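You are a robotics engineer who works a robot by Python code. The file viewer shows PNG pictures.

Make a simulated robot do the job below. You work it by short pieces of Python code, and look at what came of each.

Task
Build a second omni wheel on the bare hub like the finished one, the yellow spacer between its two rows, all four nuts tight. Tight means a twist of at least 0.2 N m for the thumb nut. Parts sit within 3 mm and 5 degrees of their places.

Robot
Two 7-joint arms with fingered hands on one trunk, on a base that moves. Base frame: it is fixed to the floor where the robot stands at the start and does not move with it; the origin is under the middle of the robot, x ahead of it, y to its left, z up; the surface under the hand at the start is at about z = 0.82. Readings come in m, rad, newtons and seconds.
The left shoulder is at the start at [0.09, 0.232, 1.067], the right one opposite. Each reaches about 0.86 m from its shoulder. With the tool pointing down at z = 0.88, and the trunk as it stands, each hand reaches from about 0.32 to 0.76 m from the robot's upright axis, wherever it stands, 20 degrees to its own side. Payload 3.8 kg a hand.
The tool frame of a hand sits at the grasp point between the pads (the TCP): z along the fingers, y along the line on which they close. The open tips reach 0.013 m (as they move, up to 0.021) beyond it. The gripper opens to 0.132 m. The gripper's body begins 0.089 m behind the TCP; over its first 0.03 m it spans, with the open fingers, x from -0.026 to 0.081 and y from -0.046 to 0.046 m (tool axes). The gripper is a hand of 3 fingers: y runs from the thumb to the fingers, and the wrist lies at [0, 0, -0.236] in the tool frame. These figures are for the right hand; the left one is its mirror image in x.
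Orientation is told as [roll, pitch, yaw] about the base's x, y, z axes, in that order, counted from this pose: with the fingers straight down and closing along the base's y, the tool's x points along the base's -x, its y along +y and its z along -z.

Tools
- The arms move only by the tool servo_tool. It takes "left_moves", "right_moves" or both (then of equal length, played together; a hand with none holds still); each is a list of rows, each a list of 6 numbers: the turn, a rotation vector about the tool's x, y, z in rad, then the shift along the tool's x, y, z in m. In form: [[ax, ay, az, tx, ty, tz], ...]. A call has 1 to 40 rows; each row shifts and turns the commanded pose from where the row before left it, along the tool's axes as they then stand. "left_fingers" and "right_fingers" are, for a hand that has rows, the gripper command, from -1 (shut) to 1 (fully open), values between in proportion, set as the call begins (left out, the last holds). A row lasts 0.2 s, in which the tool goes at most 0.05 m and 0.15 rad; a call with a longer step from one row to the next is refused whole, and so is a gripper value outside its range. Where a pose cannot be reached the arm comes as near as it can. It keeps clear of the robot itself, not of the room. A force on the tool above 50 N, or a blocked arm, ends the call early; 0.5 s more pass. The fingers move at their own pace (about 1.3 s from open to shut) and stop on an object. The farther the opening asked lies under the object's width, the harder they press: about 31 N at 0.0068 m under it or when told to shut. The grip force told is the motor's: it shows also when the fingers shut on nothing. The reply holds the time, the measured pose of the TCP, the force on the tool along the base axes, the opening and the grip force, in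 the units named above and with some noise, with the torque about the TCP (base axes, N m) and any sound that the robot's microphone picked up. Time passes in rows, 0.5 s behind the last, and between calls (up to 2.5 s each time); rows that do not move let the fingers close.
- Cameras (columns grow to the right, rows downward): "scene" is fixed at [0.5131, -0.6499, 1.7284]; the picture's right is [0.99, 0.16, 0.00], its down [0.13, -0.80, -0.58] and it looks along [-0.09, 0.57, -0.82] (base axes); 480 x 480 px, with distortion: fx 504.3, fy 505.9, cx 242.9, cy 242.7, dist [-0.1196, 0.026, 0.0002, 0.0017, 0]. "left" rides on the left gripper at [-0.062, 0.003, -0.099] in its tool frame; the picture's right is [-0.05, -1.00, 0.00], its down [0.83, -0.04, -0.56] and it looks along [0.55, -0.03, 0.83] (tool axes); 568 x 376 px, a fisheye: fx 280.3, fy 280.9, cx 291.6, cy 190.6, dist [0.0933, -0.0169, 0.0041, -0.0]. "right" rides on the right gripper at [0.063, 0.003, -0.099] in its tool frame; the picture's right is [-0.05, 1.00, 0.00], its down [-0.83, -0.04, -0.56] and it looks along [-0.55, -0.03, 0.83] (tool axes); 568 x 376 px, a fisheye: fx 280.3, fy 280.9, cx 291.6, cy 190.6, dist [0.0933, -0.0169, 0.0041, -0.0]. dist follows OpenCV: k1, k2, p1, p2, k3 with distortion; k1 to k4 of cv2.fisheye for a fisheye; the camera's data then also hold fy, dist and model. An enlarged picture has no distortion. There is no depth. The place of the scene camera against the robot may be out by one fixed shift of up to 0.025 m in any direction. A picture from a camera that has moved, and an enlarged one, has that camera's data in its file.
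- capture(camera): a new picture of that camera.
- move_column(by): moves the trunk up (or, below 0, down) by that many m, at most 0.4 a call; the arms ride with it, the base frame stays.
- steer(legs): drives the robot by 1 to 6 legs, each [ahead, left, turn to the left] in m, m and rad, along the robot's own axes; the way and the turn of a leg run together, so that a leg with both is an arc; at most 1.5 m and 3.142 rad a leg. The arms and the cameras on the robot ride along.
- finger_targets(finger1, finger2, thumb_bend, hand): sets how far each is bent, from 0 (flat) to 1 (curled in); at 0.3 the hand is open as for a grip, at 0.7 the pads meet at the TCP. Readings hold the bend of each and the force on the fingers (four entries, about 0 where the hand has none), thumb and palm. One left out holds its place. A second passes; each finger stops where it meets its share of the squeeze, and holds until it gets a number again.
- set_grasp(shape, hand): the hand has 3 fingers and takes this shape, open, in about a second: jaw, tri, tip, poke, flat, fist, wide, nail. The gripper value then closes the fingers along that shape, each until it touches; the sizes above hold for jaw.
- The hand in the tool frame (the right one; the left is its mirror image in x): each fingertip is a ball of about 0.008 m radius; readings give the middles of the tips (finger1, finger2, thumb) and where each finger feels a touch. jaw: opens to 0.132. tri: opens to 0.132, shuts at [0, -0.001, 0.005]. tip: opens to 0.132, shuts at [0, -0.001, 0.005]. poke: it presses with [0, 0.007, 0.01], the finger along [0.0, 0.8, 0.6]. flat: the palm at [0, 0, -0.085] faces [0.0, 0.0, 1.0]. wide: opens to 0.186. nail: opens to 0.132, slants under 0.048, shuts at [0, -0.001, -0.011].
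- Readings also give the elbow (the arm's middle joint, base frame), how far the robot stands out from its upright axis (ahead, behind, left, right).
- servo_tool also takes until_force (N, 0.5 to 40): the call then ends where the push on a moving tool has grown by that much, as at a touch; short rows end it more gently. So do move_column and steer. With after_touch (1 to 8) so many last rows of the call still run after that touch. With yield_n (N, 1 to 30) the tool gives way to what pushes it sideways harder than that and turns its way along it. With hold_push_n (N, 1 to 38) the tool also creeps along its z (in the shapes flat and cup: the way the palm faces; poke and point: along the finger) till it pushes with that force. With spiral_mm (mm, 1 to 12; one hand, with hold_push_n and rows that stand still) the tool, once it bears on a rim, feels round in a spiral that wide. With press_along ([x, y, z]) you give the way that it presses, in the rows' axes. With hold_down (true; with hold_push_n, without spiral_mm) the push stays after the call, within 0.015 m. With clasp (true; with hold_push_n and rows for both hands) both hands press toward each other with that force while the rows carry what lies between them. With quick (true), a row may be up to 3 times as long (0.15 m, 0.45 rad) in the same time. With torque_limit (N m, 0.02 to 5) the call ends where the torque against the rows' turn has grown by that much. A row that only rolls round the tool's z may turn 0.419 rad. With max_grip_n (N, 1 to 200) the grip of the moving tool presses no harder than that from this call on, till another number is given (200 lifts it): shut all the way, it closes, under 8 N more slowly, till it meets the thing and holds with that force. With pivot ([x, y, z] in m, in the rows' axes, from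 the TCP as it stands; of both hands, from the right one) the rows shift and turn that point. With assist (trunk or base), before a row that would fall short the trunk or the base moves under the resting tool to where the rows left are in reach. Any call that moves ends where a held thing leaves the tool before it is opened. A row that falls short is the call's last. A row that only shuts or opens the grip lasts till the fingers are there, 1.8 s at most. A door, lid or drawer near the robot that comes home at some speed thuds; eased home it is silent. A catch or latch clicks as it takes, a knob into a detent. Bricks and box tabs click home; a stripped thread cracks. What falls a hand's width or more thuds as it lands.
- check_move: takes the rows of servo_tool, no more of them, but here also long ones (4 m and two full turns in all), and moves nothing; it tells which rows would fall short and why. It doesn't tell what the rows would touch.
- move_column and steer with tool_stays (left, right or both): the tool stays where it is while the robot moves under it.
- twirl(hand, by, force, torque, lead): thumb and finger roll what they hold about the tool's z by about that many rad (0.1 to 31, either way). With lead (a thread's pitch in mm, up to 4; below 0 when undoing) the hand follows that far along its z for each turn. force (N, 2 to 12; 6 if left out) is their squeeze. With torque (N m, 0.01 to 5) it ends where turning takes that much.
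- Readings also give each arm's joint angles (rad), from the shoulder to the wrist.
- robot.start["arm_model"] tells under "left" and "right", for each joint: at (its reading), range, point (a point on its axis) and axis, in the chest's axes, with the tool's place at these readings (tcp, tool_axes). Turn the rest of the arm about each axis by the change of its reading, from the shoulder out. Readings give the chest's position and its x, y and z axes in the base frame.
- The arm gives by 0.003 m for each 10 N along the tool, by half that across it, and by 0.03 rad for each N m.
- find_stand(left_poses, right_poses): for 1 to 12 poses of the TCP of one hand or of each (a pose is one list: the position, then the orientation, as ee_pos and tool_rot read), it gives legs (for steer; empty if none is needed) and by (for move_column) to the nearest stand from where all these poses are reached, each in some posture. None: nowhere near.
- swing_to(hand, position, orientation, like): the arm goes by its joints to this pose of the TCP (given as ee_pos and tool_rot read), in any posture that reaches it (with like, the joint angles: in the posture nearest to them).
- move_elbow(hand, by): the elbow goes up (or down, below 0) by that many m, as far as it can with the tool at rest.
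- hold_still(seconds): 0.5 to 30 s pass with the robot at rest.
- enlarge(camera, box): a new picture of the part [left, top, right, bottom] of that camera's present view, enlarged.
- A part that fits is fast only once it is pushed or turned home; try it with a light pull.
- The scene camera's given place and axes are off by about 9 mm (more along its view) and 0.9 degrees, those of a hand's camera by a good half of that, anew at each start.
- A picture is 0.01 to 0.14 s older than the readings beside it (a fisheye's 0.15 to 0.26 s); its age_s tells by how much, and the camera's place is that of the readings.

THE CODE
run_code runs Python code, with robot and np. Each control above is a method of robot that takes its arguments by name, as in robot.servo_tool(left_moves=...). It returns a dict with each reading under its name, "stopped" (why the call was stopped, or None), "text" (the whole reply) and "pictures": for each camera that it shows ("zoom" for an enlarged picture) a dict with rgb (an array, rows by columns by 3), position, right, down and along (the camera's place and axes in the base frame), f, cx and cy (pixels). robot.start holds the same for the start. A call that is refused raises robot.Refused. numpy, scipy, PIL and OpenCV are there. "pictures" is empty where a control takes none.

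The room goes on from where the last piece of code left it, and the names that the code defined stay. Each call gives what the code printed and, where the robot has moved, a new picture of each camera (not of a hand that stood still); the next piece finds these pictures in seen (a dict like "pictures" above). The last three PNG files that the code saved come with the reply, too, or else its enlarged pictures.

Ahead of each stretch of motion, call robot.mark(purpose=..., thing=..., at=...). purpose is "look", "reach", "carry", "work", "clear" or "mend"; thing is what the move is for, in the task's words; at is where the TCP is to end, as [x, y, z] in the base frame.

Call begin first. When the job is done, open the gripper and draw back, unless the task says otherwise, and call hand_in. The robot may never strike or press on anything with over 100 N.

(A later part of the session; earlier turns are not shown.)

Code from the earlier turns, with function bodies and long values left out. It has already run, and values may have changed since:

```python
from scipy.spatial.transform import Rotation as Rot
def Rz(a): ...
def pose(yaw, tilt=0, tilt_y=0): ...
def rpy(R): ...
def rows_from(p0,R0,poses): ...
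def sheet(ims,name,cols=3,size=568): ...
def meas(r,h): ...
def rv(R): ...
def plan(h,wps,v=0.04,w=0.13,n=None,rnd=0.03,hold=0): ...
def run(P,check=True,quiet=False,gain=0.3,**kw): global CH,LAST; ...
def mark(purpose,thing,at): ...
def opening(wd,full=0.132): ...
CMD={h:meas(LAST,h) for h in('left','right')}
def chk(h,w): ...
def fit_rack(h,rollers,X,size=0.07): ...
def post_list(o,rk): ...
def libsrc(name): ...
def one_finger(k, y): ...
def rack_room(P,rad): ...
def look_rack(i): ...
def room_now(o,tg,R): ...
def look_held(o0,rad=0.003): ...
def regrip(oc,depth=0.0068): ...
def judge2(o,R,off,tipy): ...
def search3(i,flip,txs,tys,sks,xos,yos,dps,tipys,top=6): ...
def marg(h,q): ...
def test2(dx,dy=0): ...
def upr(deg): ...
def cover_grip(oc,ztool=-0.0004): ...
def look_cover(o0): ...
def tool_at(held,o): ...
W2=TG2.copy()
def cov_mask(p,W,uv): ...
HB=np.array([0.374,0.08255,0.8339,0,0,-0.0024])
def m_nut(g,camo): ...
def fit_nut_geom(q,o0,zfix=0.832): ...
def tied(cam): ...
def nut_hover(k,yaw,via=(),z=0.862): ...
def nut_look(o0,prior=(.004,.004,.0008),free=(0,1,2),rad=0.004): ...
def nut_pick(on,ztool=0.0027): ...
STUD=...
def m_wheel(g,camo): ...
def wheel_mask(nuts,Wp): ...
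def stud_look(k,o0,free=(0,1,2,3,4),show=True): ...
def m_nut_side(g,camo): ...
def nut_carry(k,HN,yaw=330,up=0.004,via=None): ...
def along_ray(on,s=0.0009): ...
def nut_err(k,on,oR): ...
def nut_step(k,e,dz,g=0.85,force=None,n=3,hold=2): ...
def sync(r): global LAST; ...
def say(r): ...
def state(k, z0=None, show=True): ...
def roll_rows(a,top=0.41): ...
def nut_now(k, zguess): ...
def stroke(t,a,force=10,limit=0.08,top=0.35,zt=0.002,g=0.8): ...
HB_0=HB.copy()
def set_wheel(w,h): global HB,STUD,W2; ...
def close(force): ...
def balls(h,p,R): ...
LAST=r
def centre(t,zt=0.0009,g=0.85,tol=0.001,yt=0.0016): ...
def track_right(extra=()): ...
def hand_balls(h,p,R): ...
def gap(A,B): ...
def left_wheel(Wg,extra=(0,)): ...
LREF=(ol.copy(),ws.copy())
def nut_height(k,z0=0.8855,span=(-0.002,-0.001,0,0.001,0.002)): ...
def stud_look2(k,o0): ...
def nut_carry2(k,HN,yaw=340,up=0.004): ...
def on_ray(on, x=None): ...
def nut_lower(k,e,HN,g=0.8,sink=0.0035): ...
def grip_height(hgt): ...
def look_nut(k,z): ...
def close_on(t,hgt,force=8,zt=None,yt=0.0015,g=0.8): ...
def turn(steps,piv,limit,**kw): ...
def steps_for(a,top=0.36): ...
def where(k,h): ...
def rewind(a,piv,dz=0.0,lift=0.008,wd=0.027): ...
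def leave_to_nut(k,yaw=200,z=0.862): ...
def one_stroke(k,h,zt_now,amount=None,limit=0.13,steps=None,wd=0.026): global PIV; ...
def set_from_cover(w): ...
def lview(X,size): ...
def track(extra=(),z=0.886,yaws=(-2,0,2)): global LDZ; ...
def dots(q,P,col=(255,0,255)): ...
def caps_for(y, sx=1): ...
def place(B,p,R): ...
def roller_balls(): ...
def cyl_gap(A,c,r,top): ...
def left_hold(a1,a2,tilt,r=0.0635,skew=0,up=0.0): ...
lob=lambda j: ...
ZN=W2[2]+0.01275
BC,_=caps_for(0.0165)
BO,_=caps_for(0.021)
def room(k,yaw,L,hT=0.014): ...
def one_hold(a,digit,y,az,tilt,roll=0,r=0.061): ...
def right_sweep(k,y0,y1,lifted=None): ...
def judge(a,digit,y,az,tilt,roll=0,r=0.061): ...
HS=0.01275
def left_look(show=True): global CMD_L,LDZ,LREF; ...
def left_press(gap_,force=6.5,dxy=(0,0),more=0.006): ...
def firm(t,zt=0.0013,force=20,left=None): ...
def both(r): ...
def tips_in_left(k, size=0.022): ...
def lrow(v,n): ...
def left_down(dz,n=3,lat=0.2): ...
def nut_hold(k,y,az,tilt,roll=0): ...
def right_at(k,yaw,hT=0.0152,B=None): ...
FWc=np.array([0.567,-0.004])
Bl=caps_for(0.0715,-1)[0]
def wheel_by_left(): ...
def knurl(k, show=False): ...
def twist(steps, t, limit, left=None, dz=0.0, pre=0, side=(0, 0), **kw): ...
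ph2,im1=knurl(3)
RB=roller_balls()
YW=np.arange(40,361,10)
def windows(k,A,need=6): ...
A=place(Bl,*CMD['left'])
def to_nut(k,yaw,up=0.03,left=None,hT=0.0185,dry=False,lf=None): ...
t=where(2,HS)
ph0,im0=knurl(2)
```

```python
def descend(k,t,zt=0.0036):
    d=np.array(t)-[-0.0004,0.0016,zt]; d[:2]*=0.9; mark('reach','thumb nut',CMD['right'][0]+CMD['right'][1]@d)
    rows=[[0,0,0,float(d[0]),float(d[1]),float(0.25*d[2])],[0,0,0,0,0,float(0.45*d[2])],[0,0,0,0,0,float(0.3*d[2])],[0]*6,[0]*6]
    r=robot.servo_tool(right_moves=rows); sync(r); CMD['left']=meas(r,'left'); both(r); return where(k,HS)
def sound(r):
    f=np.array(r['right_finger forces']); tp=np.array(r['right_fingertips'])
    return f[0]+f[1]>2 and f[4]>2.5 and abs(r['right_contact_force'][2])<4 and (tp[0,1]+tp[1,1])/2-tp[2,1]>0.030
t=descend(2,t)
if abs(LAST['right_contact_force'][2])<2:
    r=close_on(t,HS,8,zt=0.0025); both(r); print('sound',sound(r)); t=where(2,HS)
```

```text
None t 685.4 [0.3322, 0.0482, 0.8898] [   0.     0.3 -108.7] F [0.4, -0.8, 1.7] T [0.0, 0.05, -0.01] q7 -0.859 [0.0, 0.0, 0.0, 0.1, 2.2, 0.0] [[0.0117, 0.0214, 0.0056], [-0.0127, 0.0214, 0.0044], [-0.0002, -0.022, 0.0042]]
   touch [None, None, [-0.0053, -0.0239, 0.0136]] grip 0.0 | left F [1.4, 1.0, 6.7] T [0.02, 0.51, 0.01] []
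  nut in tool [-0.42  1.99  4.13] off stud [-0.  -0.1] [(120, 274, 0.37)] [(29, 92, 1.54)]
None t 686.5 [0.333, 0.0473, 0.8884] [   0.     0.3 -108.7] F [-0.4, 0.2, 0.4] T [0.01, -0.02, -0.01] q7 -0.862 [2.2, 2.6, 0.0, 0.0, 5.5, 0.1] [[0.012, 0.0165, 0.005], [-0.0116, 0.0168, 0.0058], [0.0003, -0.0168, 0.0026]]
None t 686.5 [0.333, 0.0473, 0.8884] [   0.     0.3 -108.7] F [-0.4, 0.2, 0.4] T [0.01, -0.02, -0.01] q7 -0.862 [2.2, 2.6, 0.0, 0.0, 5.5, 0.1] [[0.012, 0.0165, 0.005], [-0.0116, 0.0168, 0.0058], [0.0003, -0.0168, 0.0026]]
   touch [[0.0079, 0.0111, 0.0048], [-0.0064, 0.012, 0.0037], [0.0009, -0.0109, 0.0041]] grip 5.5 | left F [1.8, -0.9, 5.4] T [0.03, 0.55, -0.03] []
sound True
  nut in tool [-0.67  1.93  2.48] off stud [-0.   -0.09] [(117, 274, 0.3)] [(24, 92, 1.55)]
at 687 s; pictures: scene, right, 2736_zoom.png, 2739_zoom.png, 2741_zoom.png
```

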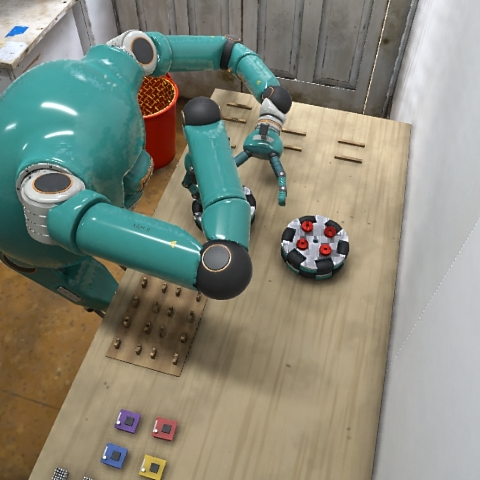

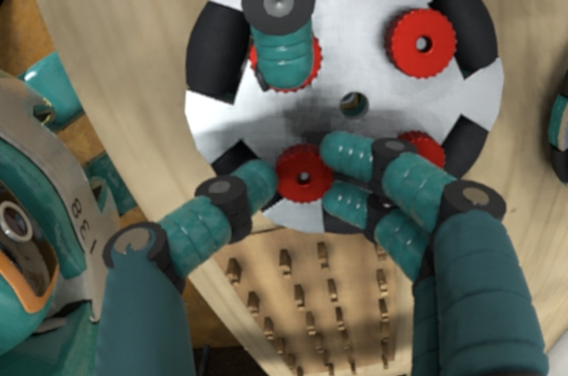

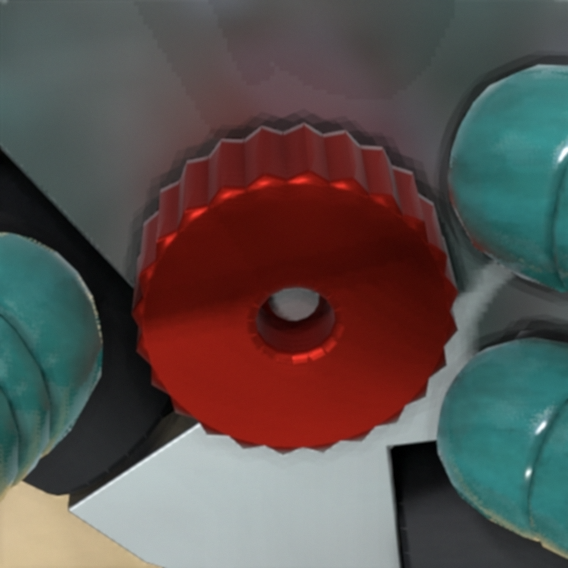

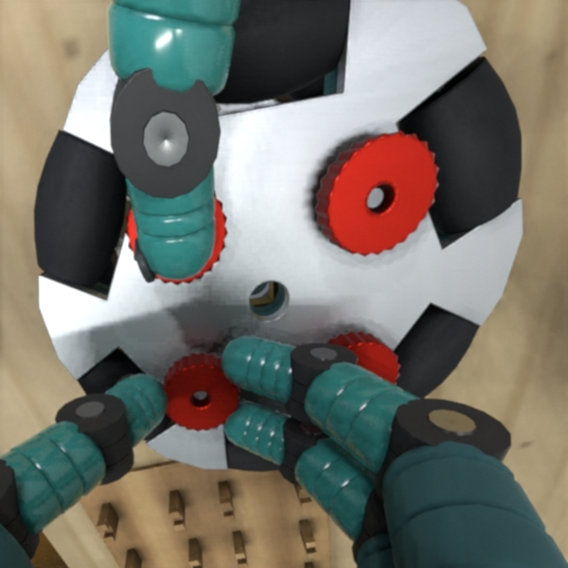

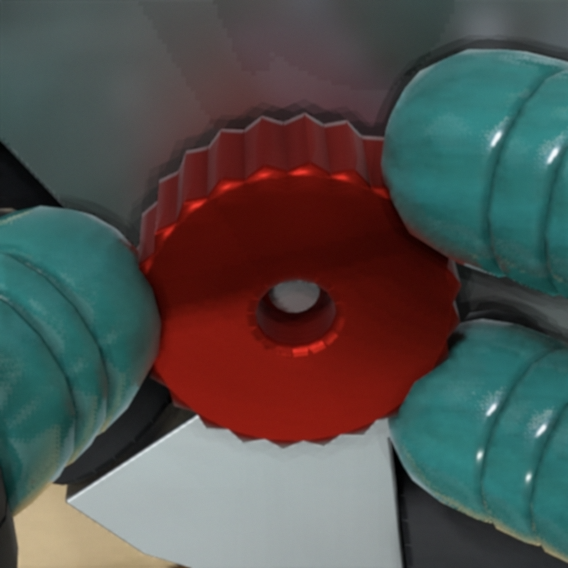

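```python
r=twist([0.05]+[0.075]*6+[0.06,0.05,0.05,0.04,0],[-0.0005,0.0019],0.33,pre=1,max_grip_n=21)
print('sound',sound(r)); wheel_by_left(); ph1,im1=knurl(2); t=where(2,HS); print(round(gap(place(BC,*CMD['right']),place(Bl,*CMD['left']))*1000)); sheet([im1],'a.png',1)
```

```text
None t 689.5 [0.3354, 0.0488, 0.8858] [  -0.2    0.4 -148.7] F [0.3, 3.5, 2.0] T [0.01, -0.01, 0.15] q7 -0.171 [12.8, 9.2, 0.1, 0.0, 19.3, 0.1] [[0.0118, 0.0155, 0.0039], [-0.0114, 0.0158, 0.0047], [0.0, -0.016, 0.0033]]
   touch [[0.008, 0.0113, 0.0043], [-0.0085, 0.0117, 0.0039], [-0.0001, -0.0096, 0.0028]] grip 21.2 | left F [0.2, 0.1, 7.3] T [0.01, 0.58, 0.05] []
   turned 0.699 of 0.7
sound True
   left camera: wheel moved mm [-10.6 -16.6] deg -13.08 tilt [-0.1   0.09] [(128, 274, 0.16)]
   knurl of nut 2 3.8 seen over 80 deg, strength 4.9
  nut in tool [-0.78  2.05  1.76] off stud [-0.24 -0.04] [(98, 274, 0.26)] [(24, 92, 1.38)]
13
at 689 s; pictures: scene, right, a.png
```

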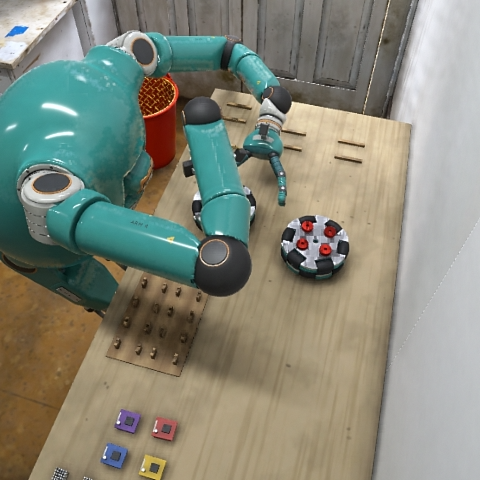

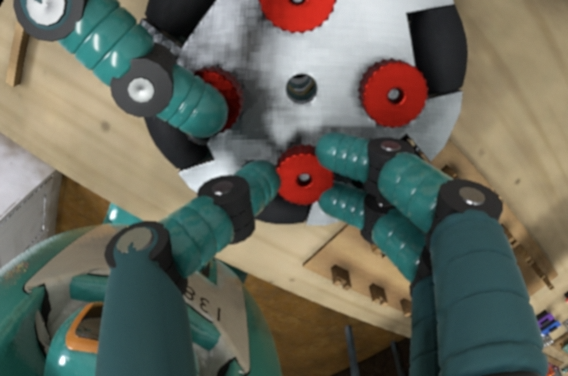

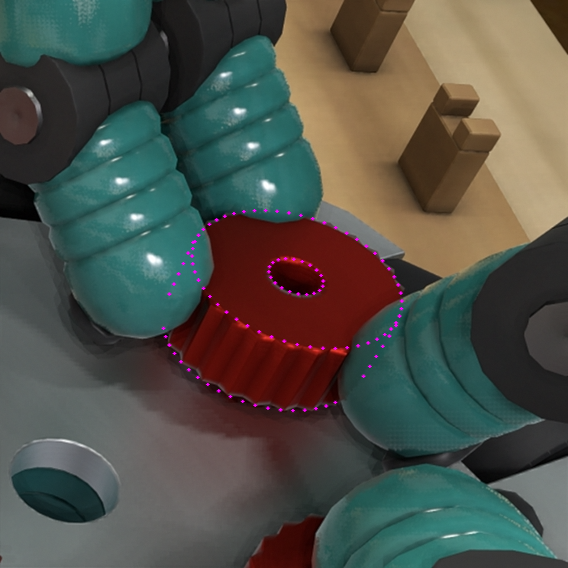

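```python
def regrip(k,a,t,zt=0.0040,lift=0.008):
    c=np.r_[t[:2],0]; d=Rz(a)@np.array(t)-[-0.0004,0.0016,zt]; mark('work','thumb nut',CMD['right'][0])
    rows=[[0]*6,[0,0,0,0,0,-lift]]+roll_rows(-a,0.35)+[[0,0,0,float(d[0]),float(d[1]),float(0.6*(lift+d[2]))],[0,0,0,0,0,float(0.4*(lift+d[2]))],[0]*6,[0]*6]
    r=robot.servo_tool(right_moves=rows,right_fingers=opening(0.0255),max_grip_n=8); sync(r); CMD['left']=meas(r,'left'); both(r)
    t=where(k,HS)
    if abs(r['right_contact_force'][2])>4: raise RuntimeError('contact after the rewind')
    r=close_on(t,HS,8,zt=0.0026); both(r); t=where(k,HS); print('sound',sound(r)); return t
t=regrip(2,np.radians(42),t); ph0,im0=knurl(2)
```

```text
None t 692.8 [0.3337, 0.0478, 0.8892] [   0.1    0.2 -106.4] F [0.5, -0.3, 2.5] T [-0.03, 0.06, 0.02] q7 -0.892 [0.0, 0.1, 0.1, 0.0, 3.1, 0.1] [[0.0129, 0.0213, 0.0059], [-0.0121, 0.0195, 0.0051], [0.0002, -0.0204, 0.0033]]
   touch [None, None, [-0.0051, -0.0235, 0.0139]] grip 0.1 | left F [0.9, -0.3, 6.1] T [0.02, 0.56, -0.01] []
  nut in tool [-0.22  2.22  4.41] off stud [-0.03 -0.1 ] [(114, 274, 0.34)] [(26, 92, 1.4)]
None t 693.8 [0.3329, 0.0476, 0.889] [   0.2    0.2 -106.5] F [-0.2, 1.9, 1.7] T [0.01, -0.03, 0.0] q7 -0.892 [4.3, 2.0, 0.0, 0.1, 6.7, 0.0] [[0.0127, 0.016, 0.005], [-0.012, 0.0168, 0.0047], [-0.0002, -0.0173, 0.0031]]
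None t 693.8 [0.3329, 0.0476, 0.889] [   0.2    0.2 -106.5] F [-0.2, 1.9, 1.7] T [0.01, -0.03, 0.0] q7 -0.892 [4.3, 2.0, 0.0, 0.1, 6.7, 0.0] [[0.0127, 0.016, 0.005], [-0.012, 0.0168, 0.0047], [-0.0002, -0.0173, 0.0031]]
   touch [[0.008, 0.0126, 0.0046], [-0.0076, 0.0115, 0.0048], [-0.0004, -0.0111, 0.004]] grip 7.7 | left F [-0.1, -0.5, 7.5] T [0.01, 0.55, 0.03] []
  nut in tool [0.02 1.91 3.29] off stud [ 0.01 -0.08] [(112, 274, 0.28)] [(24, 92, 1.32)]
sound True
   knurl of nut 2 6.2 seen over 56 deg, strength 3.9
at 694 s; pictures: scene, right, 2760_zoom.png, 2762_zoom.png, 2764_zoom.png
```

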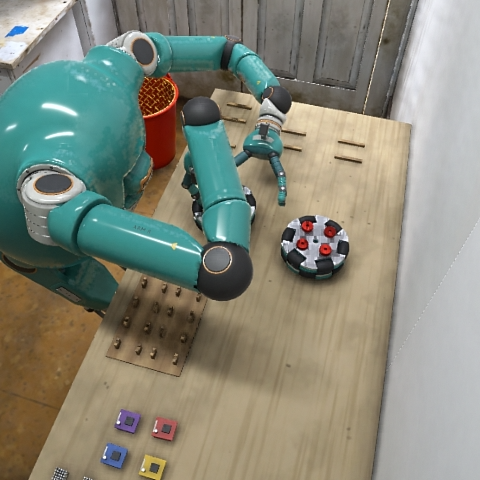

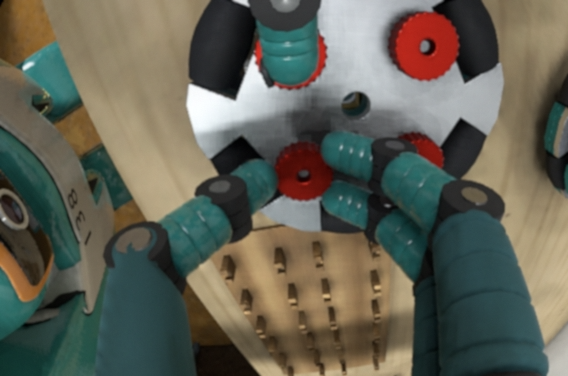

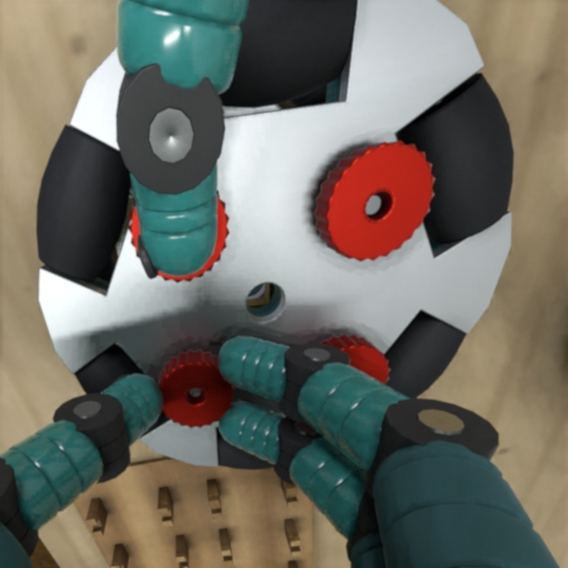

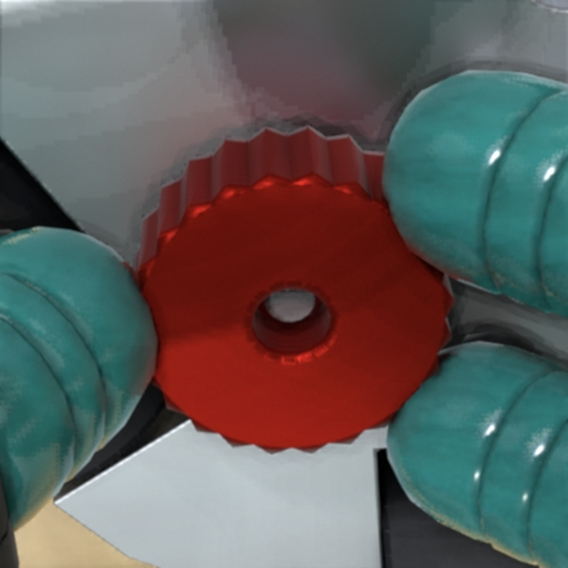

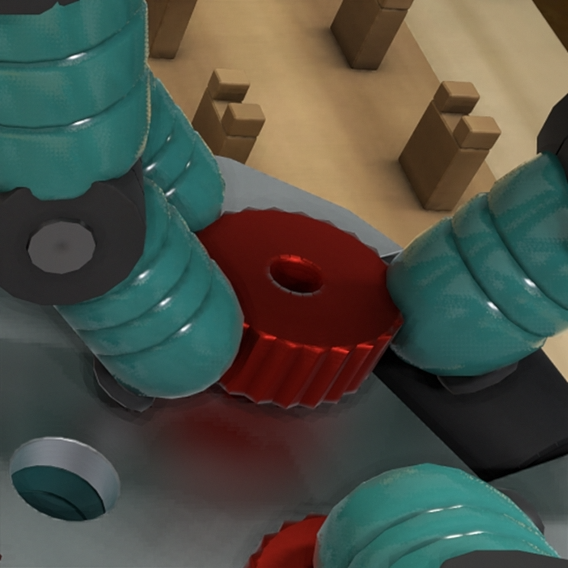

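```python
r=twist([0.05]+[0.075]*6+[0.06]*3+[0.05,0.05,0.04,0],[-0.0002,0.0019],0.32,dz=0.0004,max_grip_n=21)
print('sound',sound(r)); wheel_by_left(); ph1,im1=knurl(2); t=where(2,HS); print(round(gap(place(BC,*CMD['right']),place(Bl,*CMD['left']))*1000)); sheet([im1],'a.png',1)
```

```text
None t 699.1 [0.3346, 0.0492, 0.8877] [  -0.2    0.2 -153.4] F [2.6, 5.7, -0.1] T [0.0, -0.02, 0.25] q7 -0.094 [15.8, 9.5, 0.0, 0.0, 20.7, 0.0] [[0.0123, 0.012, 0.0037], [-0.0126, 0.0167, 0.004], [-0.0005, -0.0167, 0.0029]]
   touch [[0.0074, 0.0098, 0.0035], [-0.0093, 0.0128, 0.0038], [0.0009, -0.0096, 0.0037]] grip 21.5 | left F [0.1, -1.9, 7.4] T [-0.01, 0.61, 0.13] []
   turned 0.818 of 0.82
sound True
   left camera: wheel moved mm [-11.3 -17.2] deg -14.79 tilt [-0.07  0.04] [(127, 274, 0.19)]
   knurl of nut 2 12.2 seen over 68 deg, strength 4.5
  nut in tool [-2.71  1.65  2.  ] off stud [-0.23  0.01] [(105, 274, 0.26)] [(27, 92, 1.14)]
12
at 699 s; pictures: scene, right, a.png
```

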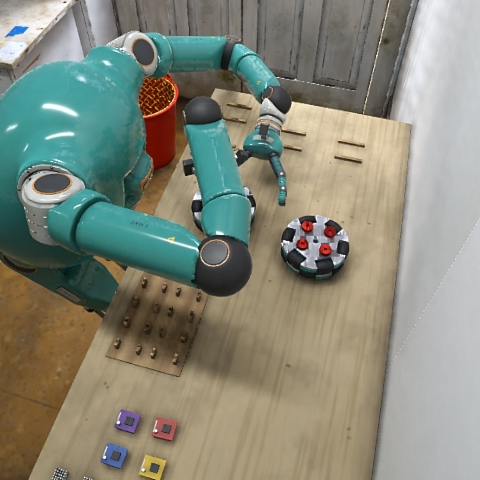

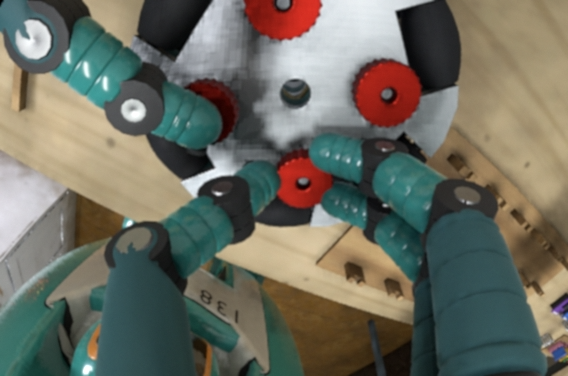

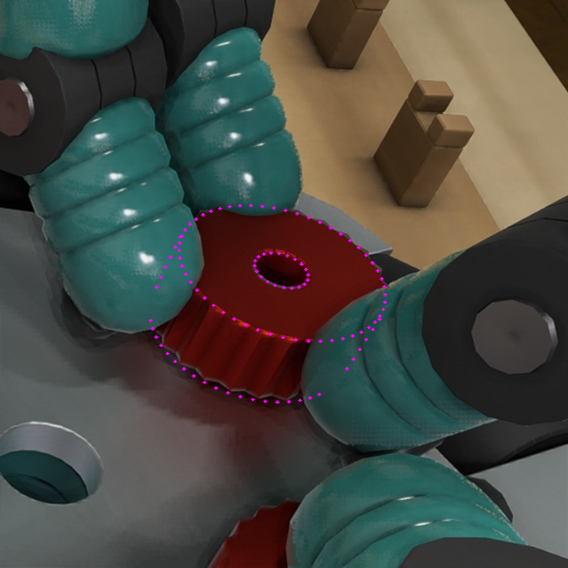

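```python
r=twist([0.06,0.06,0.055,0],[-0.0015,0.0017],0.14,pre=1,side=(0.0003,0.0006),max_grip_n=26,right_fingers=opening(0.008))
print('sound',sound(r)); wheel_by_left(); ph2,im1=knurl(2); t=where(2,HS); print(round(gap(place(BC,*CMD['right']),place(Bl,*CMD['left']))*1000)); sheet([im1],'a.png',1)
```

```text
None t 700.5 [0.3347, 0.0492, 0.8879] [  -0.2    0.3 -163.4] F [1.0, 3.5, -0.9] T [-0.01, 0.0, 0.3] q7 0.08 [16.1, 12.9, 0.0, 0.0, 23.1, 0.0] [[0.0123, 0.012, 0.0037], [-0.0115, 0.0168, 0.0038], [-0.0005, -0.0167, 0.0029]]
   touch [[0.0068, 0.0097, 0.0036], [-0.0085, 0.012, 0.0036], [-0.0004, -0.0096, 0.0027]] grip 26.1 | left F [0.3, -1.1, 6.7] T [0.02, 0.58, 0.11] []
   turned 0.175 of 0.175
sound True
   left camera: wheel moved mm [-11.7 -19.1] deg -15.85 tilt [-0.11  0.07] [(127, 274, 0.19)]
   knurl of nut 2 4.0 seen over 65 deg, strength 5.3
  nut in tool [-2.9   1.98  2.11] off stud [-0.21  0.07] [(103, 274, 0.34)] [(31, 92, 0.9)]
8
at 701 s; pictures: scene, right, a.png
```

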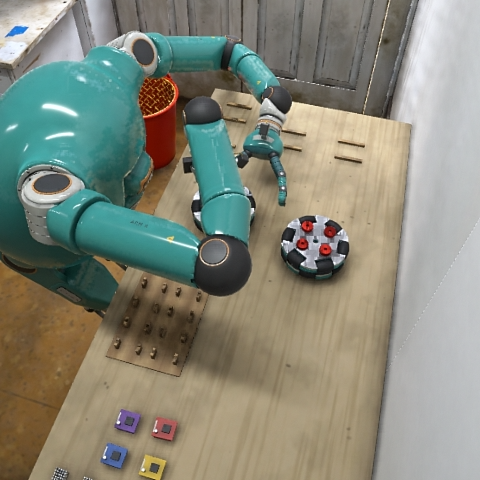

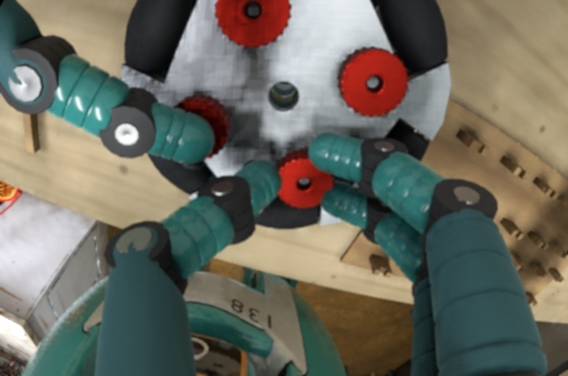

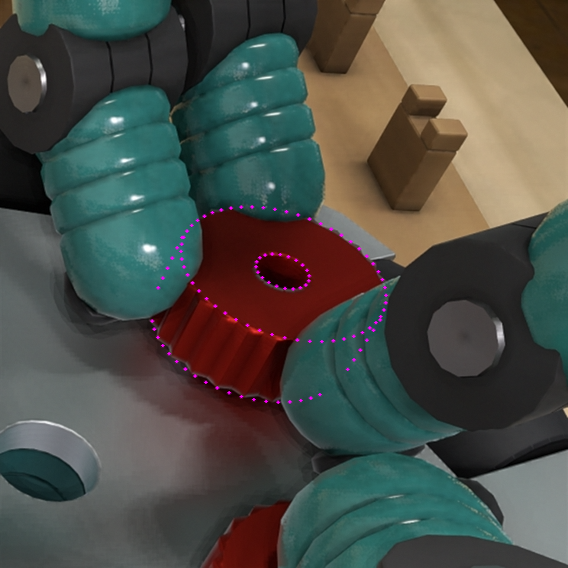

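```python
left_look(); RB=roller_balls()
for az in (90,95,100):
    p,R=nut_hold(1,0.0715,az,71); A=place(Bl,p,R); print(az,{int(y):round(gap(right_at(0,y,B=BC),A)*1000) for y in range(110,221,10)},chk('left',[(p+[0,0,0.006],R),(p,R)])[:30])
print('open, rollers',{int(y):round(gap(right_at(0,y),RB)*1000+1.5) for y in range(110,221,10)})
print('closed, rollers',{int(y):round(gap(right_at(0,y,B=BC),RB)*1000+1.5) for y in range(110,221,10)})
def left_path(k,az,lift=0.006,hover=0.006):
    pH,RH=nut_hold(k,0.0715,az,71); p,R=CMD['left']; hv=pH+np.r_[(LREF[0]-W2)[:3]]+[0,0,hover]
    tip=np.array([0,-0.0723,0.004]); a=p+R@tip; b=hv+RH@tip; Rm=Rot.from_rotvec(0.5*rv(RH@R.T)).as_matrix()@R
    wps=[(p+[0,0,lift],R),((a+b)/2*[1,1,0]+[0,0,max(a[2]+lift,b[2])]-Rm@tip,Rm),(hv,RH)]
    return lambda n: [(p,R)]+plan('left',wps,n=n-3,rnd=0.004,hold=2)
to_nut(0,190,up=0.026,hT=0.029,left=left_path(1,95,lift=0.009),dry=True)
```

```text
wheel seen off [-0.4 -0.9 -0.3] [-0.1   0.06 -0.02] [(129, 274, 0.22)] | thumb r 33.9 angle 117.4 over cover 12.6
90 {110: -2, 120: 2, 130: 8, 140: 14, 150: 19, 160: 22, 170: 20, 180: 13, 190: 8, 200: 3, 210: 1, 220: 1} every row is in reach
95 {110: -2, 120: 2, 130: 8, 140: 14, 150: 19, 160: 22, 170: 25, 180: 18, 190: 12, 200: 6, 210: 3, 220: 3} every row is in reach
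100 {110: -2, 120: 2, 130: 8, 140: 14, 150: 19, 160: 22, 170: 25, 180: 22, 190: 15, 200: 9, 210: 5, 220: 5} every row is in reach
open, rollers {110: 1, 120: 2, 130: 4, 140: 5, 150: 8, 160: 6, 170: 5, 180: 5, 190: 5, 200: 3, 210: 1, 220: -1}
closed, rollers {110: 1, 120: 2, 130: 3, 140: 5, 150: 8, 160: 8, 170: 8, 180: 8, 190: 5, 200: 2, 210: 1, 220: -1}
to the left hand [6, 7, 11, 0, 6, 18, 17, 16, 16, 16]
to the other nuts [2, 3, 15, 19, 22, 24, 13, 7, 7, 7]
every row is in reach
at 701 s; pictures: scene, 2787_zoom.png
```

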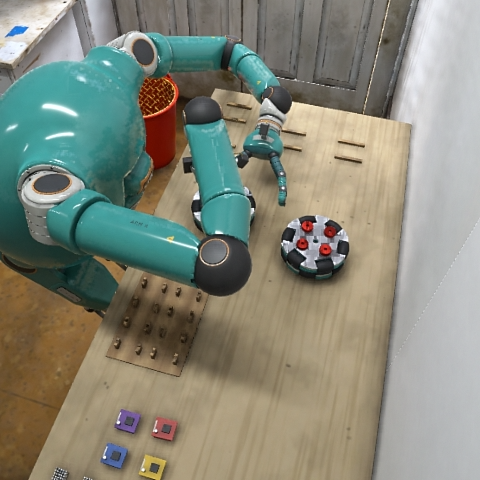

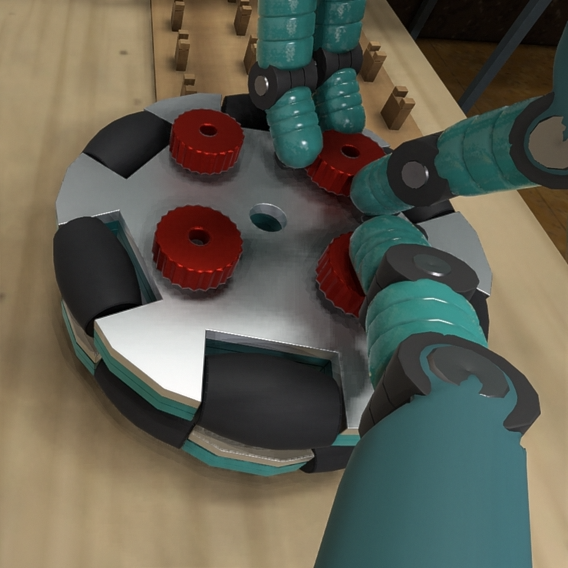

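```python
def to_nut(k,yaw,up=0.026,left=None,hT=0.029,dry=False,via=None,ymid=None,need=5):
    p,R=CMD['right']; y0=np.degrees(rpy(R)[2])%360; Rg=pose(yaw); tg=np.r_[STUD[k][:2],W2[2]+hT]-Rg@[0,0.0018,0]
    mid=np.r_[(p+tg)[:2]/2 if via is None else via,p[2]+up+0.004]
    ps=[(p,R)]+plan('right',[(p+[0,0,up],R),(mid,pose((y0+yaw)/2 if ymid is None else ymid)),(np.r_[tg[:2],p[2]+up],Rg),(tg,Rg)],v=0.02,w=0.15,rnd=0.012,hold=2)
    P={'right':ps}
    if left is not None: P['left']=left(len(ps))
    Ls=[place(Bl,*q_) for q_ in P.get('left',[CMD['left']]*len(ps))]
    g=[round(gap(place(BO,*q_),L_)*1000) for q_,L_ in zip(ps,Ls)]; print('to the left hand',g)
    print('to the nuts',[round(min(cyl_gap(place(BO,*q_),STUD[j],0.012,ZN).min() for j in range(4))*1000) for q_ in ps])
    if left is not None: print('left to the nuts',[round(min(cyl_gap(L_,STUD[j],0.012,ZN).min() for j in range(4))*1000) for L_ in Ls],'to the finished wheel',round(min(cyl_gap(L_,FWc,0.073,0.8765).min() for L_ in Ls)*1000))
    if dry or min(g)<need: print('not run;',robot.check_move(**{h+'_moves':rows_from(*CMD[h],v) for h,v in P.items()})['text'].split('\n')[0]); return
    mark('reach','thumb nut',tg-[0,0,0.0138]); r=run(P,quiet=True,right_fingers=opening(0.026),max_grip_n=8); sync(r); CMD['left']=meas(r,'left'); both(r); return r
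def left_path(k,az,lift=0.009,hover=0.006,wait=3):
    pH,RH=nut_hold(k,0.0715,az,71); p,R=CMD['left']; hv=pH+np.r_[(LREF[0]-W2)[:3]]+[0,0,hover+0.002]
    tip=np.array([0,-0.0723,0.004]); a=p+R@tip; b=hv+RH@tip; Rm=Rot.from_rotvec(0.5*rv(RH@R.T)).as_matrix()@R
    wps=[(p+[0,0,lift],R),((a+b)/2*[1,1,0]+[0,0,max(a[2]+lift,b[2])]-Rm@tip,Rm),(hv,RH)]
    return lambda n: [(p,R)]*wait+plan('left',wps,n=n-2-wait,rnd=0.004,hold=2)
r=to_nut(0,195,via=(0.378,0.035),left=left_path(1,100),dry=True)
```

```text
to the left hand [6, 10, 14, 14, 24, 21, 18, 17, 15, 15, 15]
to the nuts [2, 3, 13, 17, 20, 18, 16, 12, 7, 7, 7]
left to the nuts [-1, -1, -1, 7, 8, 8, 8, 7, 7, 7, 7] to the finished wheel 30
not run; every row is in reach
at 701 s; pictures: scene
```

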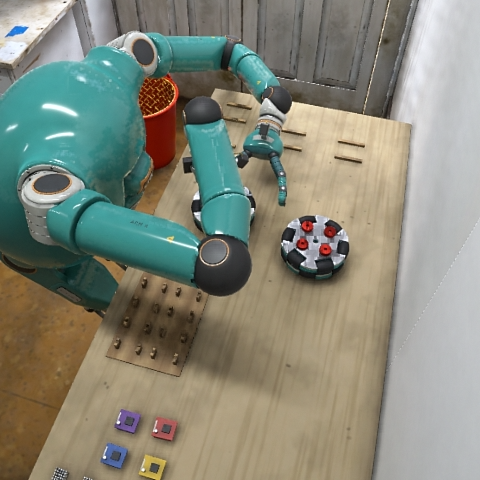

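```python
r=to_nut(0,195,via=(0.378,0.035),left=left_path(1,100))
track_right(); t=where(0,HS); tw,im=left_look(); eL=tw-np.r_[STUD[1][:2],ZN+0.0075]; print('thumb - nut 1',np.round(eL*1000,1))
for k in (2,3): knurl(k)
sheet([im],'a.png',1)
```

```text
to the left hand [6, 10, 14, 14, 24, 21, 18, 17, 15, 15, 15]
to the nuts [2, 3, 13, 17, 20, 18, 16, 12, 7, 7, 7]
left to the nuts [-1, -1, -1, 7, 8, 8, 8, 7, 7, 7, 7] to the finished wheel 30
None t 703.5 [0.3925, 0.0817, 0.8995] [   0.2   -0.2 -165.2] F [0.4, -0.3, -0.6] T [0.02, 0.03, 0.0] q7 -0.063 [0.0, 0.1, 0.0, 0.0, 0.1, 0.0] [[0.0127, 0.021, 0.0051], [-0.0118, 0.0198, 0.005], [0.0001, -0.0222, 0.0043]]
   touch None grip 0.1 | left F [0.1, -0.3, -0.5] T [-0.06, -0.02, -0.04] []
wheel moved mm [-11.38 -19.75] deg -15.43 z 0.29 [ 0.04 -0.19] [(82, 274, 0.25)]
  nut in tool [-0.78  1.92 14.24] off stud [-0.03  0.12] [(94, 274, 0.25)] [(44, 92, 1.03)]
wheel seen off [-0.3  2.1 -0.3] [-0.2  -0.05 -0.18] [(75, 274, 0.3)] | thumb r 33.6 angle 120.7 over cover 17.0
thumb - nut 1 [-0.2 -0.8  4.8]
   knurl of nut 2 0.0 seen over 0 deg, strength 0.0
   knurl of nut 3 0.0 seen over 0 deg, strength 0.0
at 704 s; pictures: scene, right, left, a.png
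```

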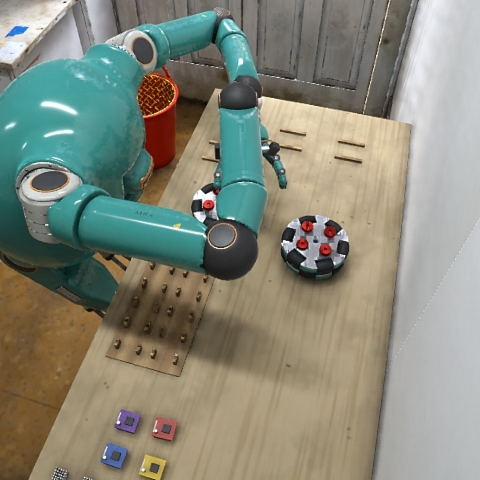

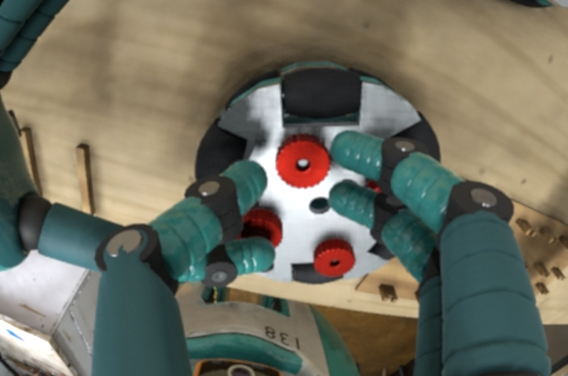

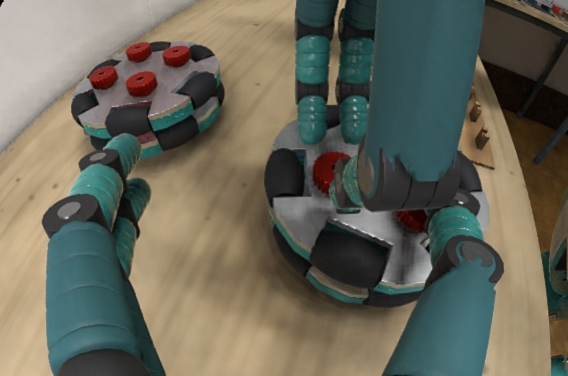

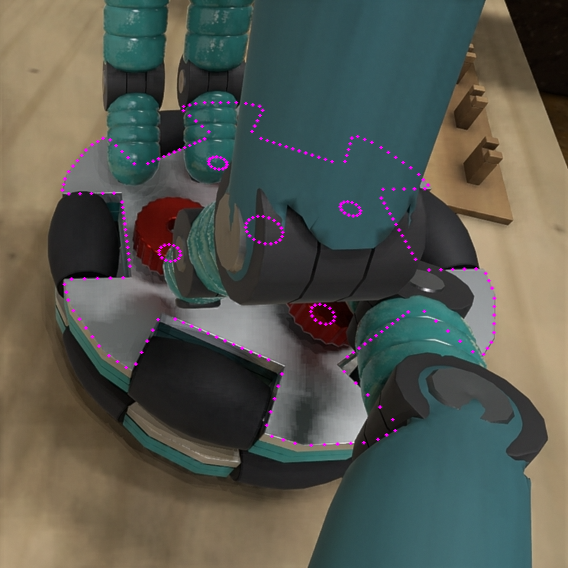

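```python
def both_down(k,t,eL,press=0.0036,zt=0.0038):
    d=np.array(t)-[-0.0004,0.0016,zt]; d[:2]*=0.9; mark('reach','thumb nut',CMD['right'][0]+CMD['right'][1]@d)
    rows=[[0,0,0,float(d[0]),float(d[1]),float(0.25*d[2])],[0,0,0,0,0,float(0.45*d[2])],[0,0,0,0,0,float(0.3*d[2])],[0]*6,[0]*6]
    Rl=CMD['left'][1]; dz=-(eL[2]+press); lm=[[0,0,0]+[float(x) for x in Rl.T@np.array(v)] for v in ([-0.8*eL[0],-0.8*eL[1],0.35*dz],[0,0,0.4*dz],[0,0,0.25*dz],[0,0,0],[0,0,0])]
    r=robot.servo_tool(right_moves=rows,left_moves=lm); sync(r); CMD['left']=meas(r,'left'); both(r); print('   left thumb',r['left_finger forces'][4]); return where(k,HS)
t=both_down(0,t,eL)
if abs(LAST['right_contact_force'][2])<3 and LAST['left_finger forces'][4]>3:
    r=close_on(t,HS,8,zt=0.0025); both(r); print('sound',sound(r)); t=where(0,HS)
tw,im=left_look(); sheet([im],'a.png',1)
```

```text
None t 704.6 [0.3915, 0.0816, 0.8896] [   0.2   -0.2 -165.2] F [-0.9, 0.0, 0.0] T [-0.02, 0.01, -0.01] q7 -0.063 [0.1, 0.1, 0.1, 0.1, 0.0, 0.0] [[0.0127, 0.021, 0.0051], [-0.0118, 0.0198, 0.005], [0.0001, -0.0222, 0.0043]]
   touch None grip 0.1 | left F [1.3, 1.0, 7.1] T [-0.14, 0.5, -0.08] []
   left thumb 6.6
  nut in tool [-0.32  1.5   3.86] off stud [-0.03  0.14] [(91, 274, 0.31)] [(43, 92, 1.02)]
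None t 705.7 [0.3913, 0.0806, 0.8878] [   0.2   -0.2 -165.2] F [0.4, -0.5, 0.0] T [-0.01, -0.03, -0.01] q7 -0.061 [2.4, 1.9, 0.1, 0.0, 4.2, 0.0] [[0.012, 0.0166, 0.005], [-0.012, 0.0161, 0.0052], [-0.0002, -0.0178, 0.0036]]
None t 705.7 [0.3913, 0.0806, 0.8878] [   0.2   -0.2 -165.2] F [0.4, -0.5, 0.0] T [-0.01, -0.03, -0.01] q7 -0.061 [2.4, 1.9, 0.1, 0.0, 4.2, 0.0] [[0.012, 0.0166, 0.005], [-0.012, 0.0161, 0.0052], [-0.0002, -0.0178, 0.0036]]
   touch [[0.0073, 0.012, 0.0056], [-0.0077, 0.0112, 0.0038], [-0.001, -0.0119, 0.0034]] grip 5.6 | left F [1.1, 1.4, 5.7] T [-0.13, 0.51, -0.18] []
sound True
  nut in tool [-0.42  1.77  2.83] off stud [-0.08  0.1 ] [(82, 274, 0.31)] [(35, 92, 1.01)]
wheel seen off [-0.8  0.6 -0.3] [-0.19 -0.29 -0.09] [(83, 274, 0.26)] | thumb r 35.0 angle 118.7 over cover 12.4
at 706 s; pictures: scene, right, left, a.png
```

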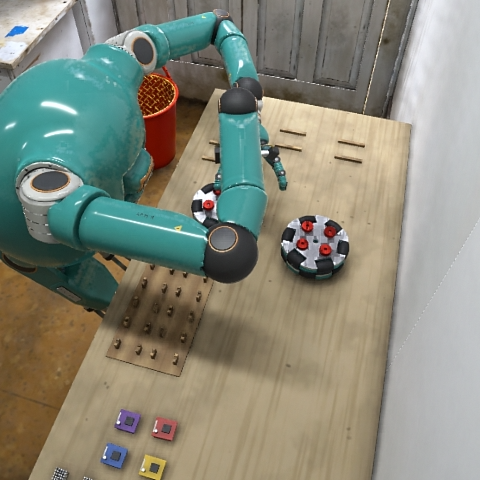

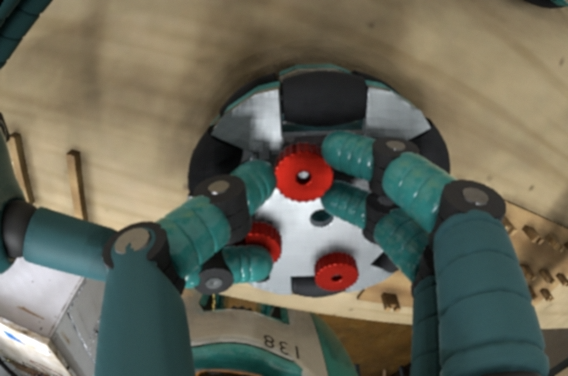

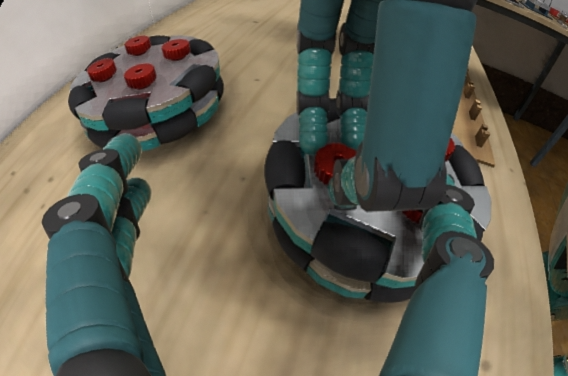

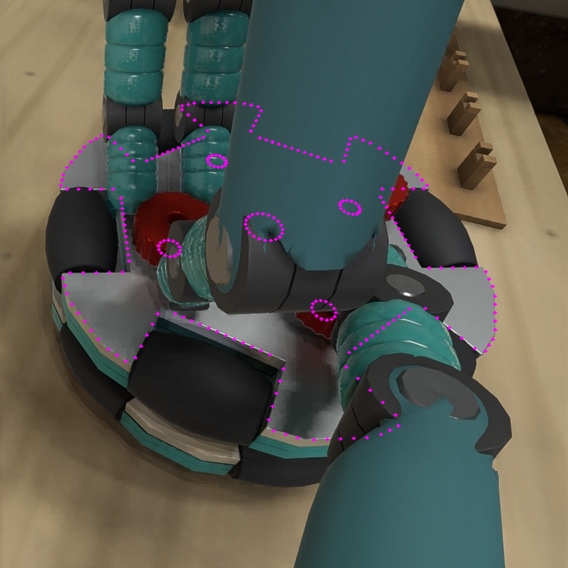

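```python
r=twist([0.06]+[0.11]*8+[0.08,0.06,0.04,0],[-0.0004,0.0018],0.30,left=[0,0,-0.0012],dz=0.0004,max_grip_n=20)
print('sound',sound(r)); im=wheel_by_left(); t=where(0,HS); print(round(gap(place(BC,*CMD['right']),place(Bl,*CMD['left']))*1000)); left_look(); ph,im1=knurl(0); sheet([im,im1],'a.png',2)
```

```text
None t 710.2 [0.3944, 0.0788, 0.8873] [  0.3   0.  130.7] F [0.5, 2.1, -0.3] T [-0.01, 0.0, 0.19] q7 1.037 [10.3, 8.9, 0.1, 0.0, 19.3, 0.0] [[0.0121, 0.014, 0.0039], [-0.0126, 0.0163, 0.004], [0.0003, -0.0166, 0.0029]]
   touch [[0.0092, 0.0097, 0.0046], [-0.0091, 0.0117, 0.0036], [-0.0002, -0.0109, 0.0032]] grip 20.3 | left F [1.9, -0.1, 7.3] T [-0.18, 0.62, -0.02] []
   turned 1.117 of 1.12
sound True
   left camera: wheel moved mm [-11.9 -19.1] deg -15.99 tilt [-0.1  -0.11] [(91, 274, 0.19)]
  nut in tool [-1.4   1.5   2.15] off stud [-0.14  0.36] [(92, 274, 0.4)] [(26, 92, 1.13)]
12
wheel seen off [-0.5  0.5 -0.2] [-0.11 -0.08 -0.01] [(94, 274, 0.22)] | thumb r 34.6 angle 119.2 over cover 12.2
   knurl of nut 0 3.0 seen over 69 deg, strength 3.3
at 710 s; pictures: scene, right, a.png
```

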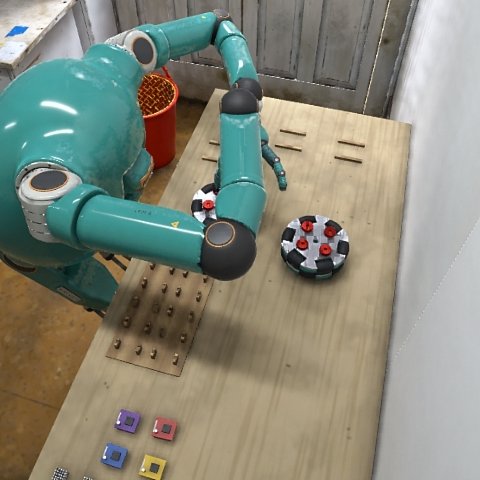

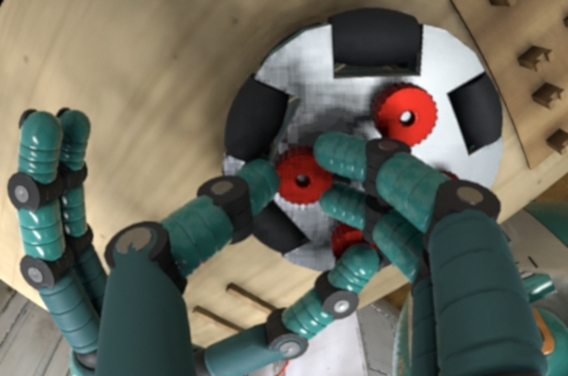

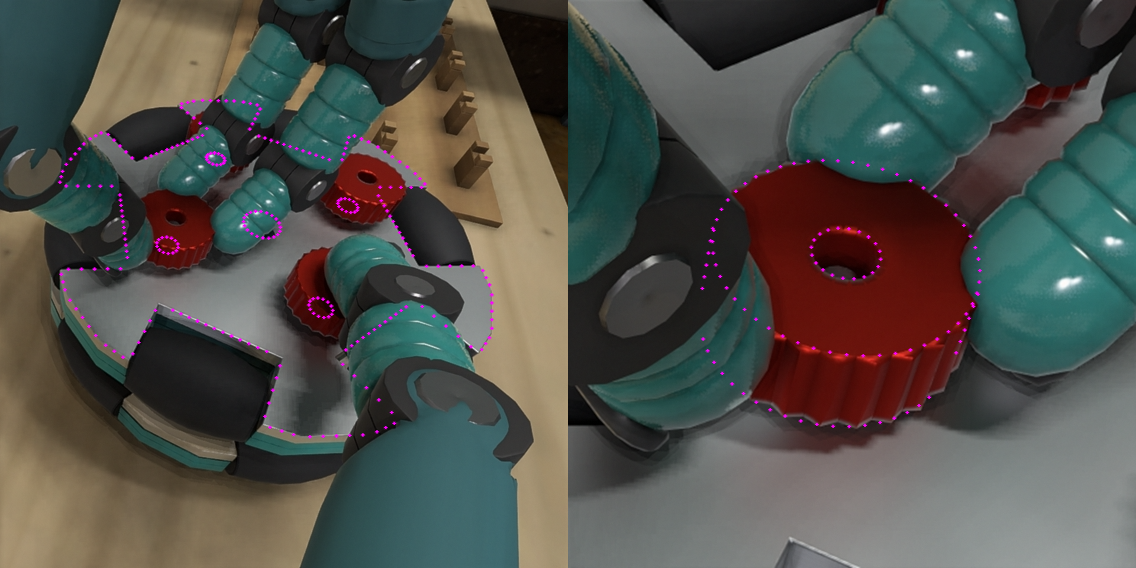

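```python
t=regrip(0,np.radians(55),t)
if sound(LAST):
    r=twist([0.05]+[0.08]*6+[0.06,0.05,0.04,0],[-0.0006,0.0018],0.34,dz=0.0002,max_grip_n=24,right_fingers=opening(0.008))
    print('sound',sound(r)); im=wheel_by_left(); t=where(0,HS); left_look(); ph,im1=knurl(0); sheet([im,im1],'a.png',2)
```

```text
None t 713.0 [0.3924, 0.0808, 0.8899] [   0.3   -0.1 -174.4] F [-0.4, 0.2, -0.7] T [0.01, 0.01, -0.04] q7 0.096 [0.0, 0.0, 0.1, 0.1, 0.0, 0.0] [[0.0112, 0.02, 0.0053], [-0.0125, 0.0201, 0.0046], [-0.0002, -0.0223, 0.0043]]
   touch None grip 0.0 | left F [2.2, 2.3, 7.7] T [-0.17, 0.59, -0.09] []
  nut in tool [-0.99  1.85  4.68] off stud [-0.07  0.14] [(81, 274, 0.29)] [(46, 92, 0.98)]
None t 714.1 [0.3922, 0.0804, 0.8877] [   0.5   -0.1 -174.4] F [1.0, -0.1, 1.4] T [-0.06, 0.01, 0.04] q7 0.099 [1.5, 0.9, 0.0, 0.0, 1.9, 0.0] [[0.0129, 0.0171, 0.0049], [-0.0119, 0.017, 0.0056], [-0.0001, -0.018, 0.0028]]
None t 714.1 [0.3922, 0.0804, 0.8877] [   0.5   -0.1 -174.4] F [1.0, -0.1, 1.4] T [-0.06, 0.01, 0.04] q7 0.099 [1.5, 0.9, 0.0, 0.0, 1.9, 0.0] [[0.0129, 0.0171, 0.0049], [-0.0119, 0.017, 0.0056], [-0.0001, -0.018, 0.0028]]
   touch [[0.007, 0.0126, 0.0051], [-0.0078, 0.0119, 0.0049], [0.0003, -0.0108, 0.0035]] grip 5.4 | left F [2.0, 1.8, 8.4] T [-0.16, 0.56, -0.06] []
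  nut in tool [-0.32  2.01  2.63] off stud [-0.11  0.19] [(70, 274, 0.23)] [(41, 92, 0.86)]
sound False
at 714 s; pictures: scene, right, 2839_zoom.png, 2842_zoom.png, 2844_zoom.png
```

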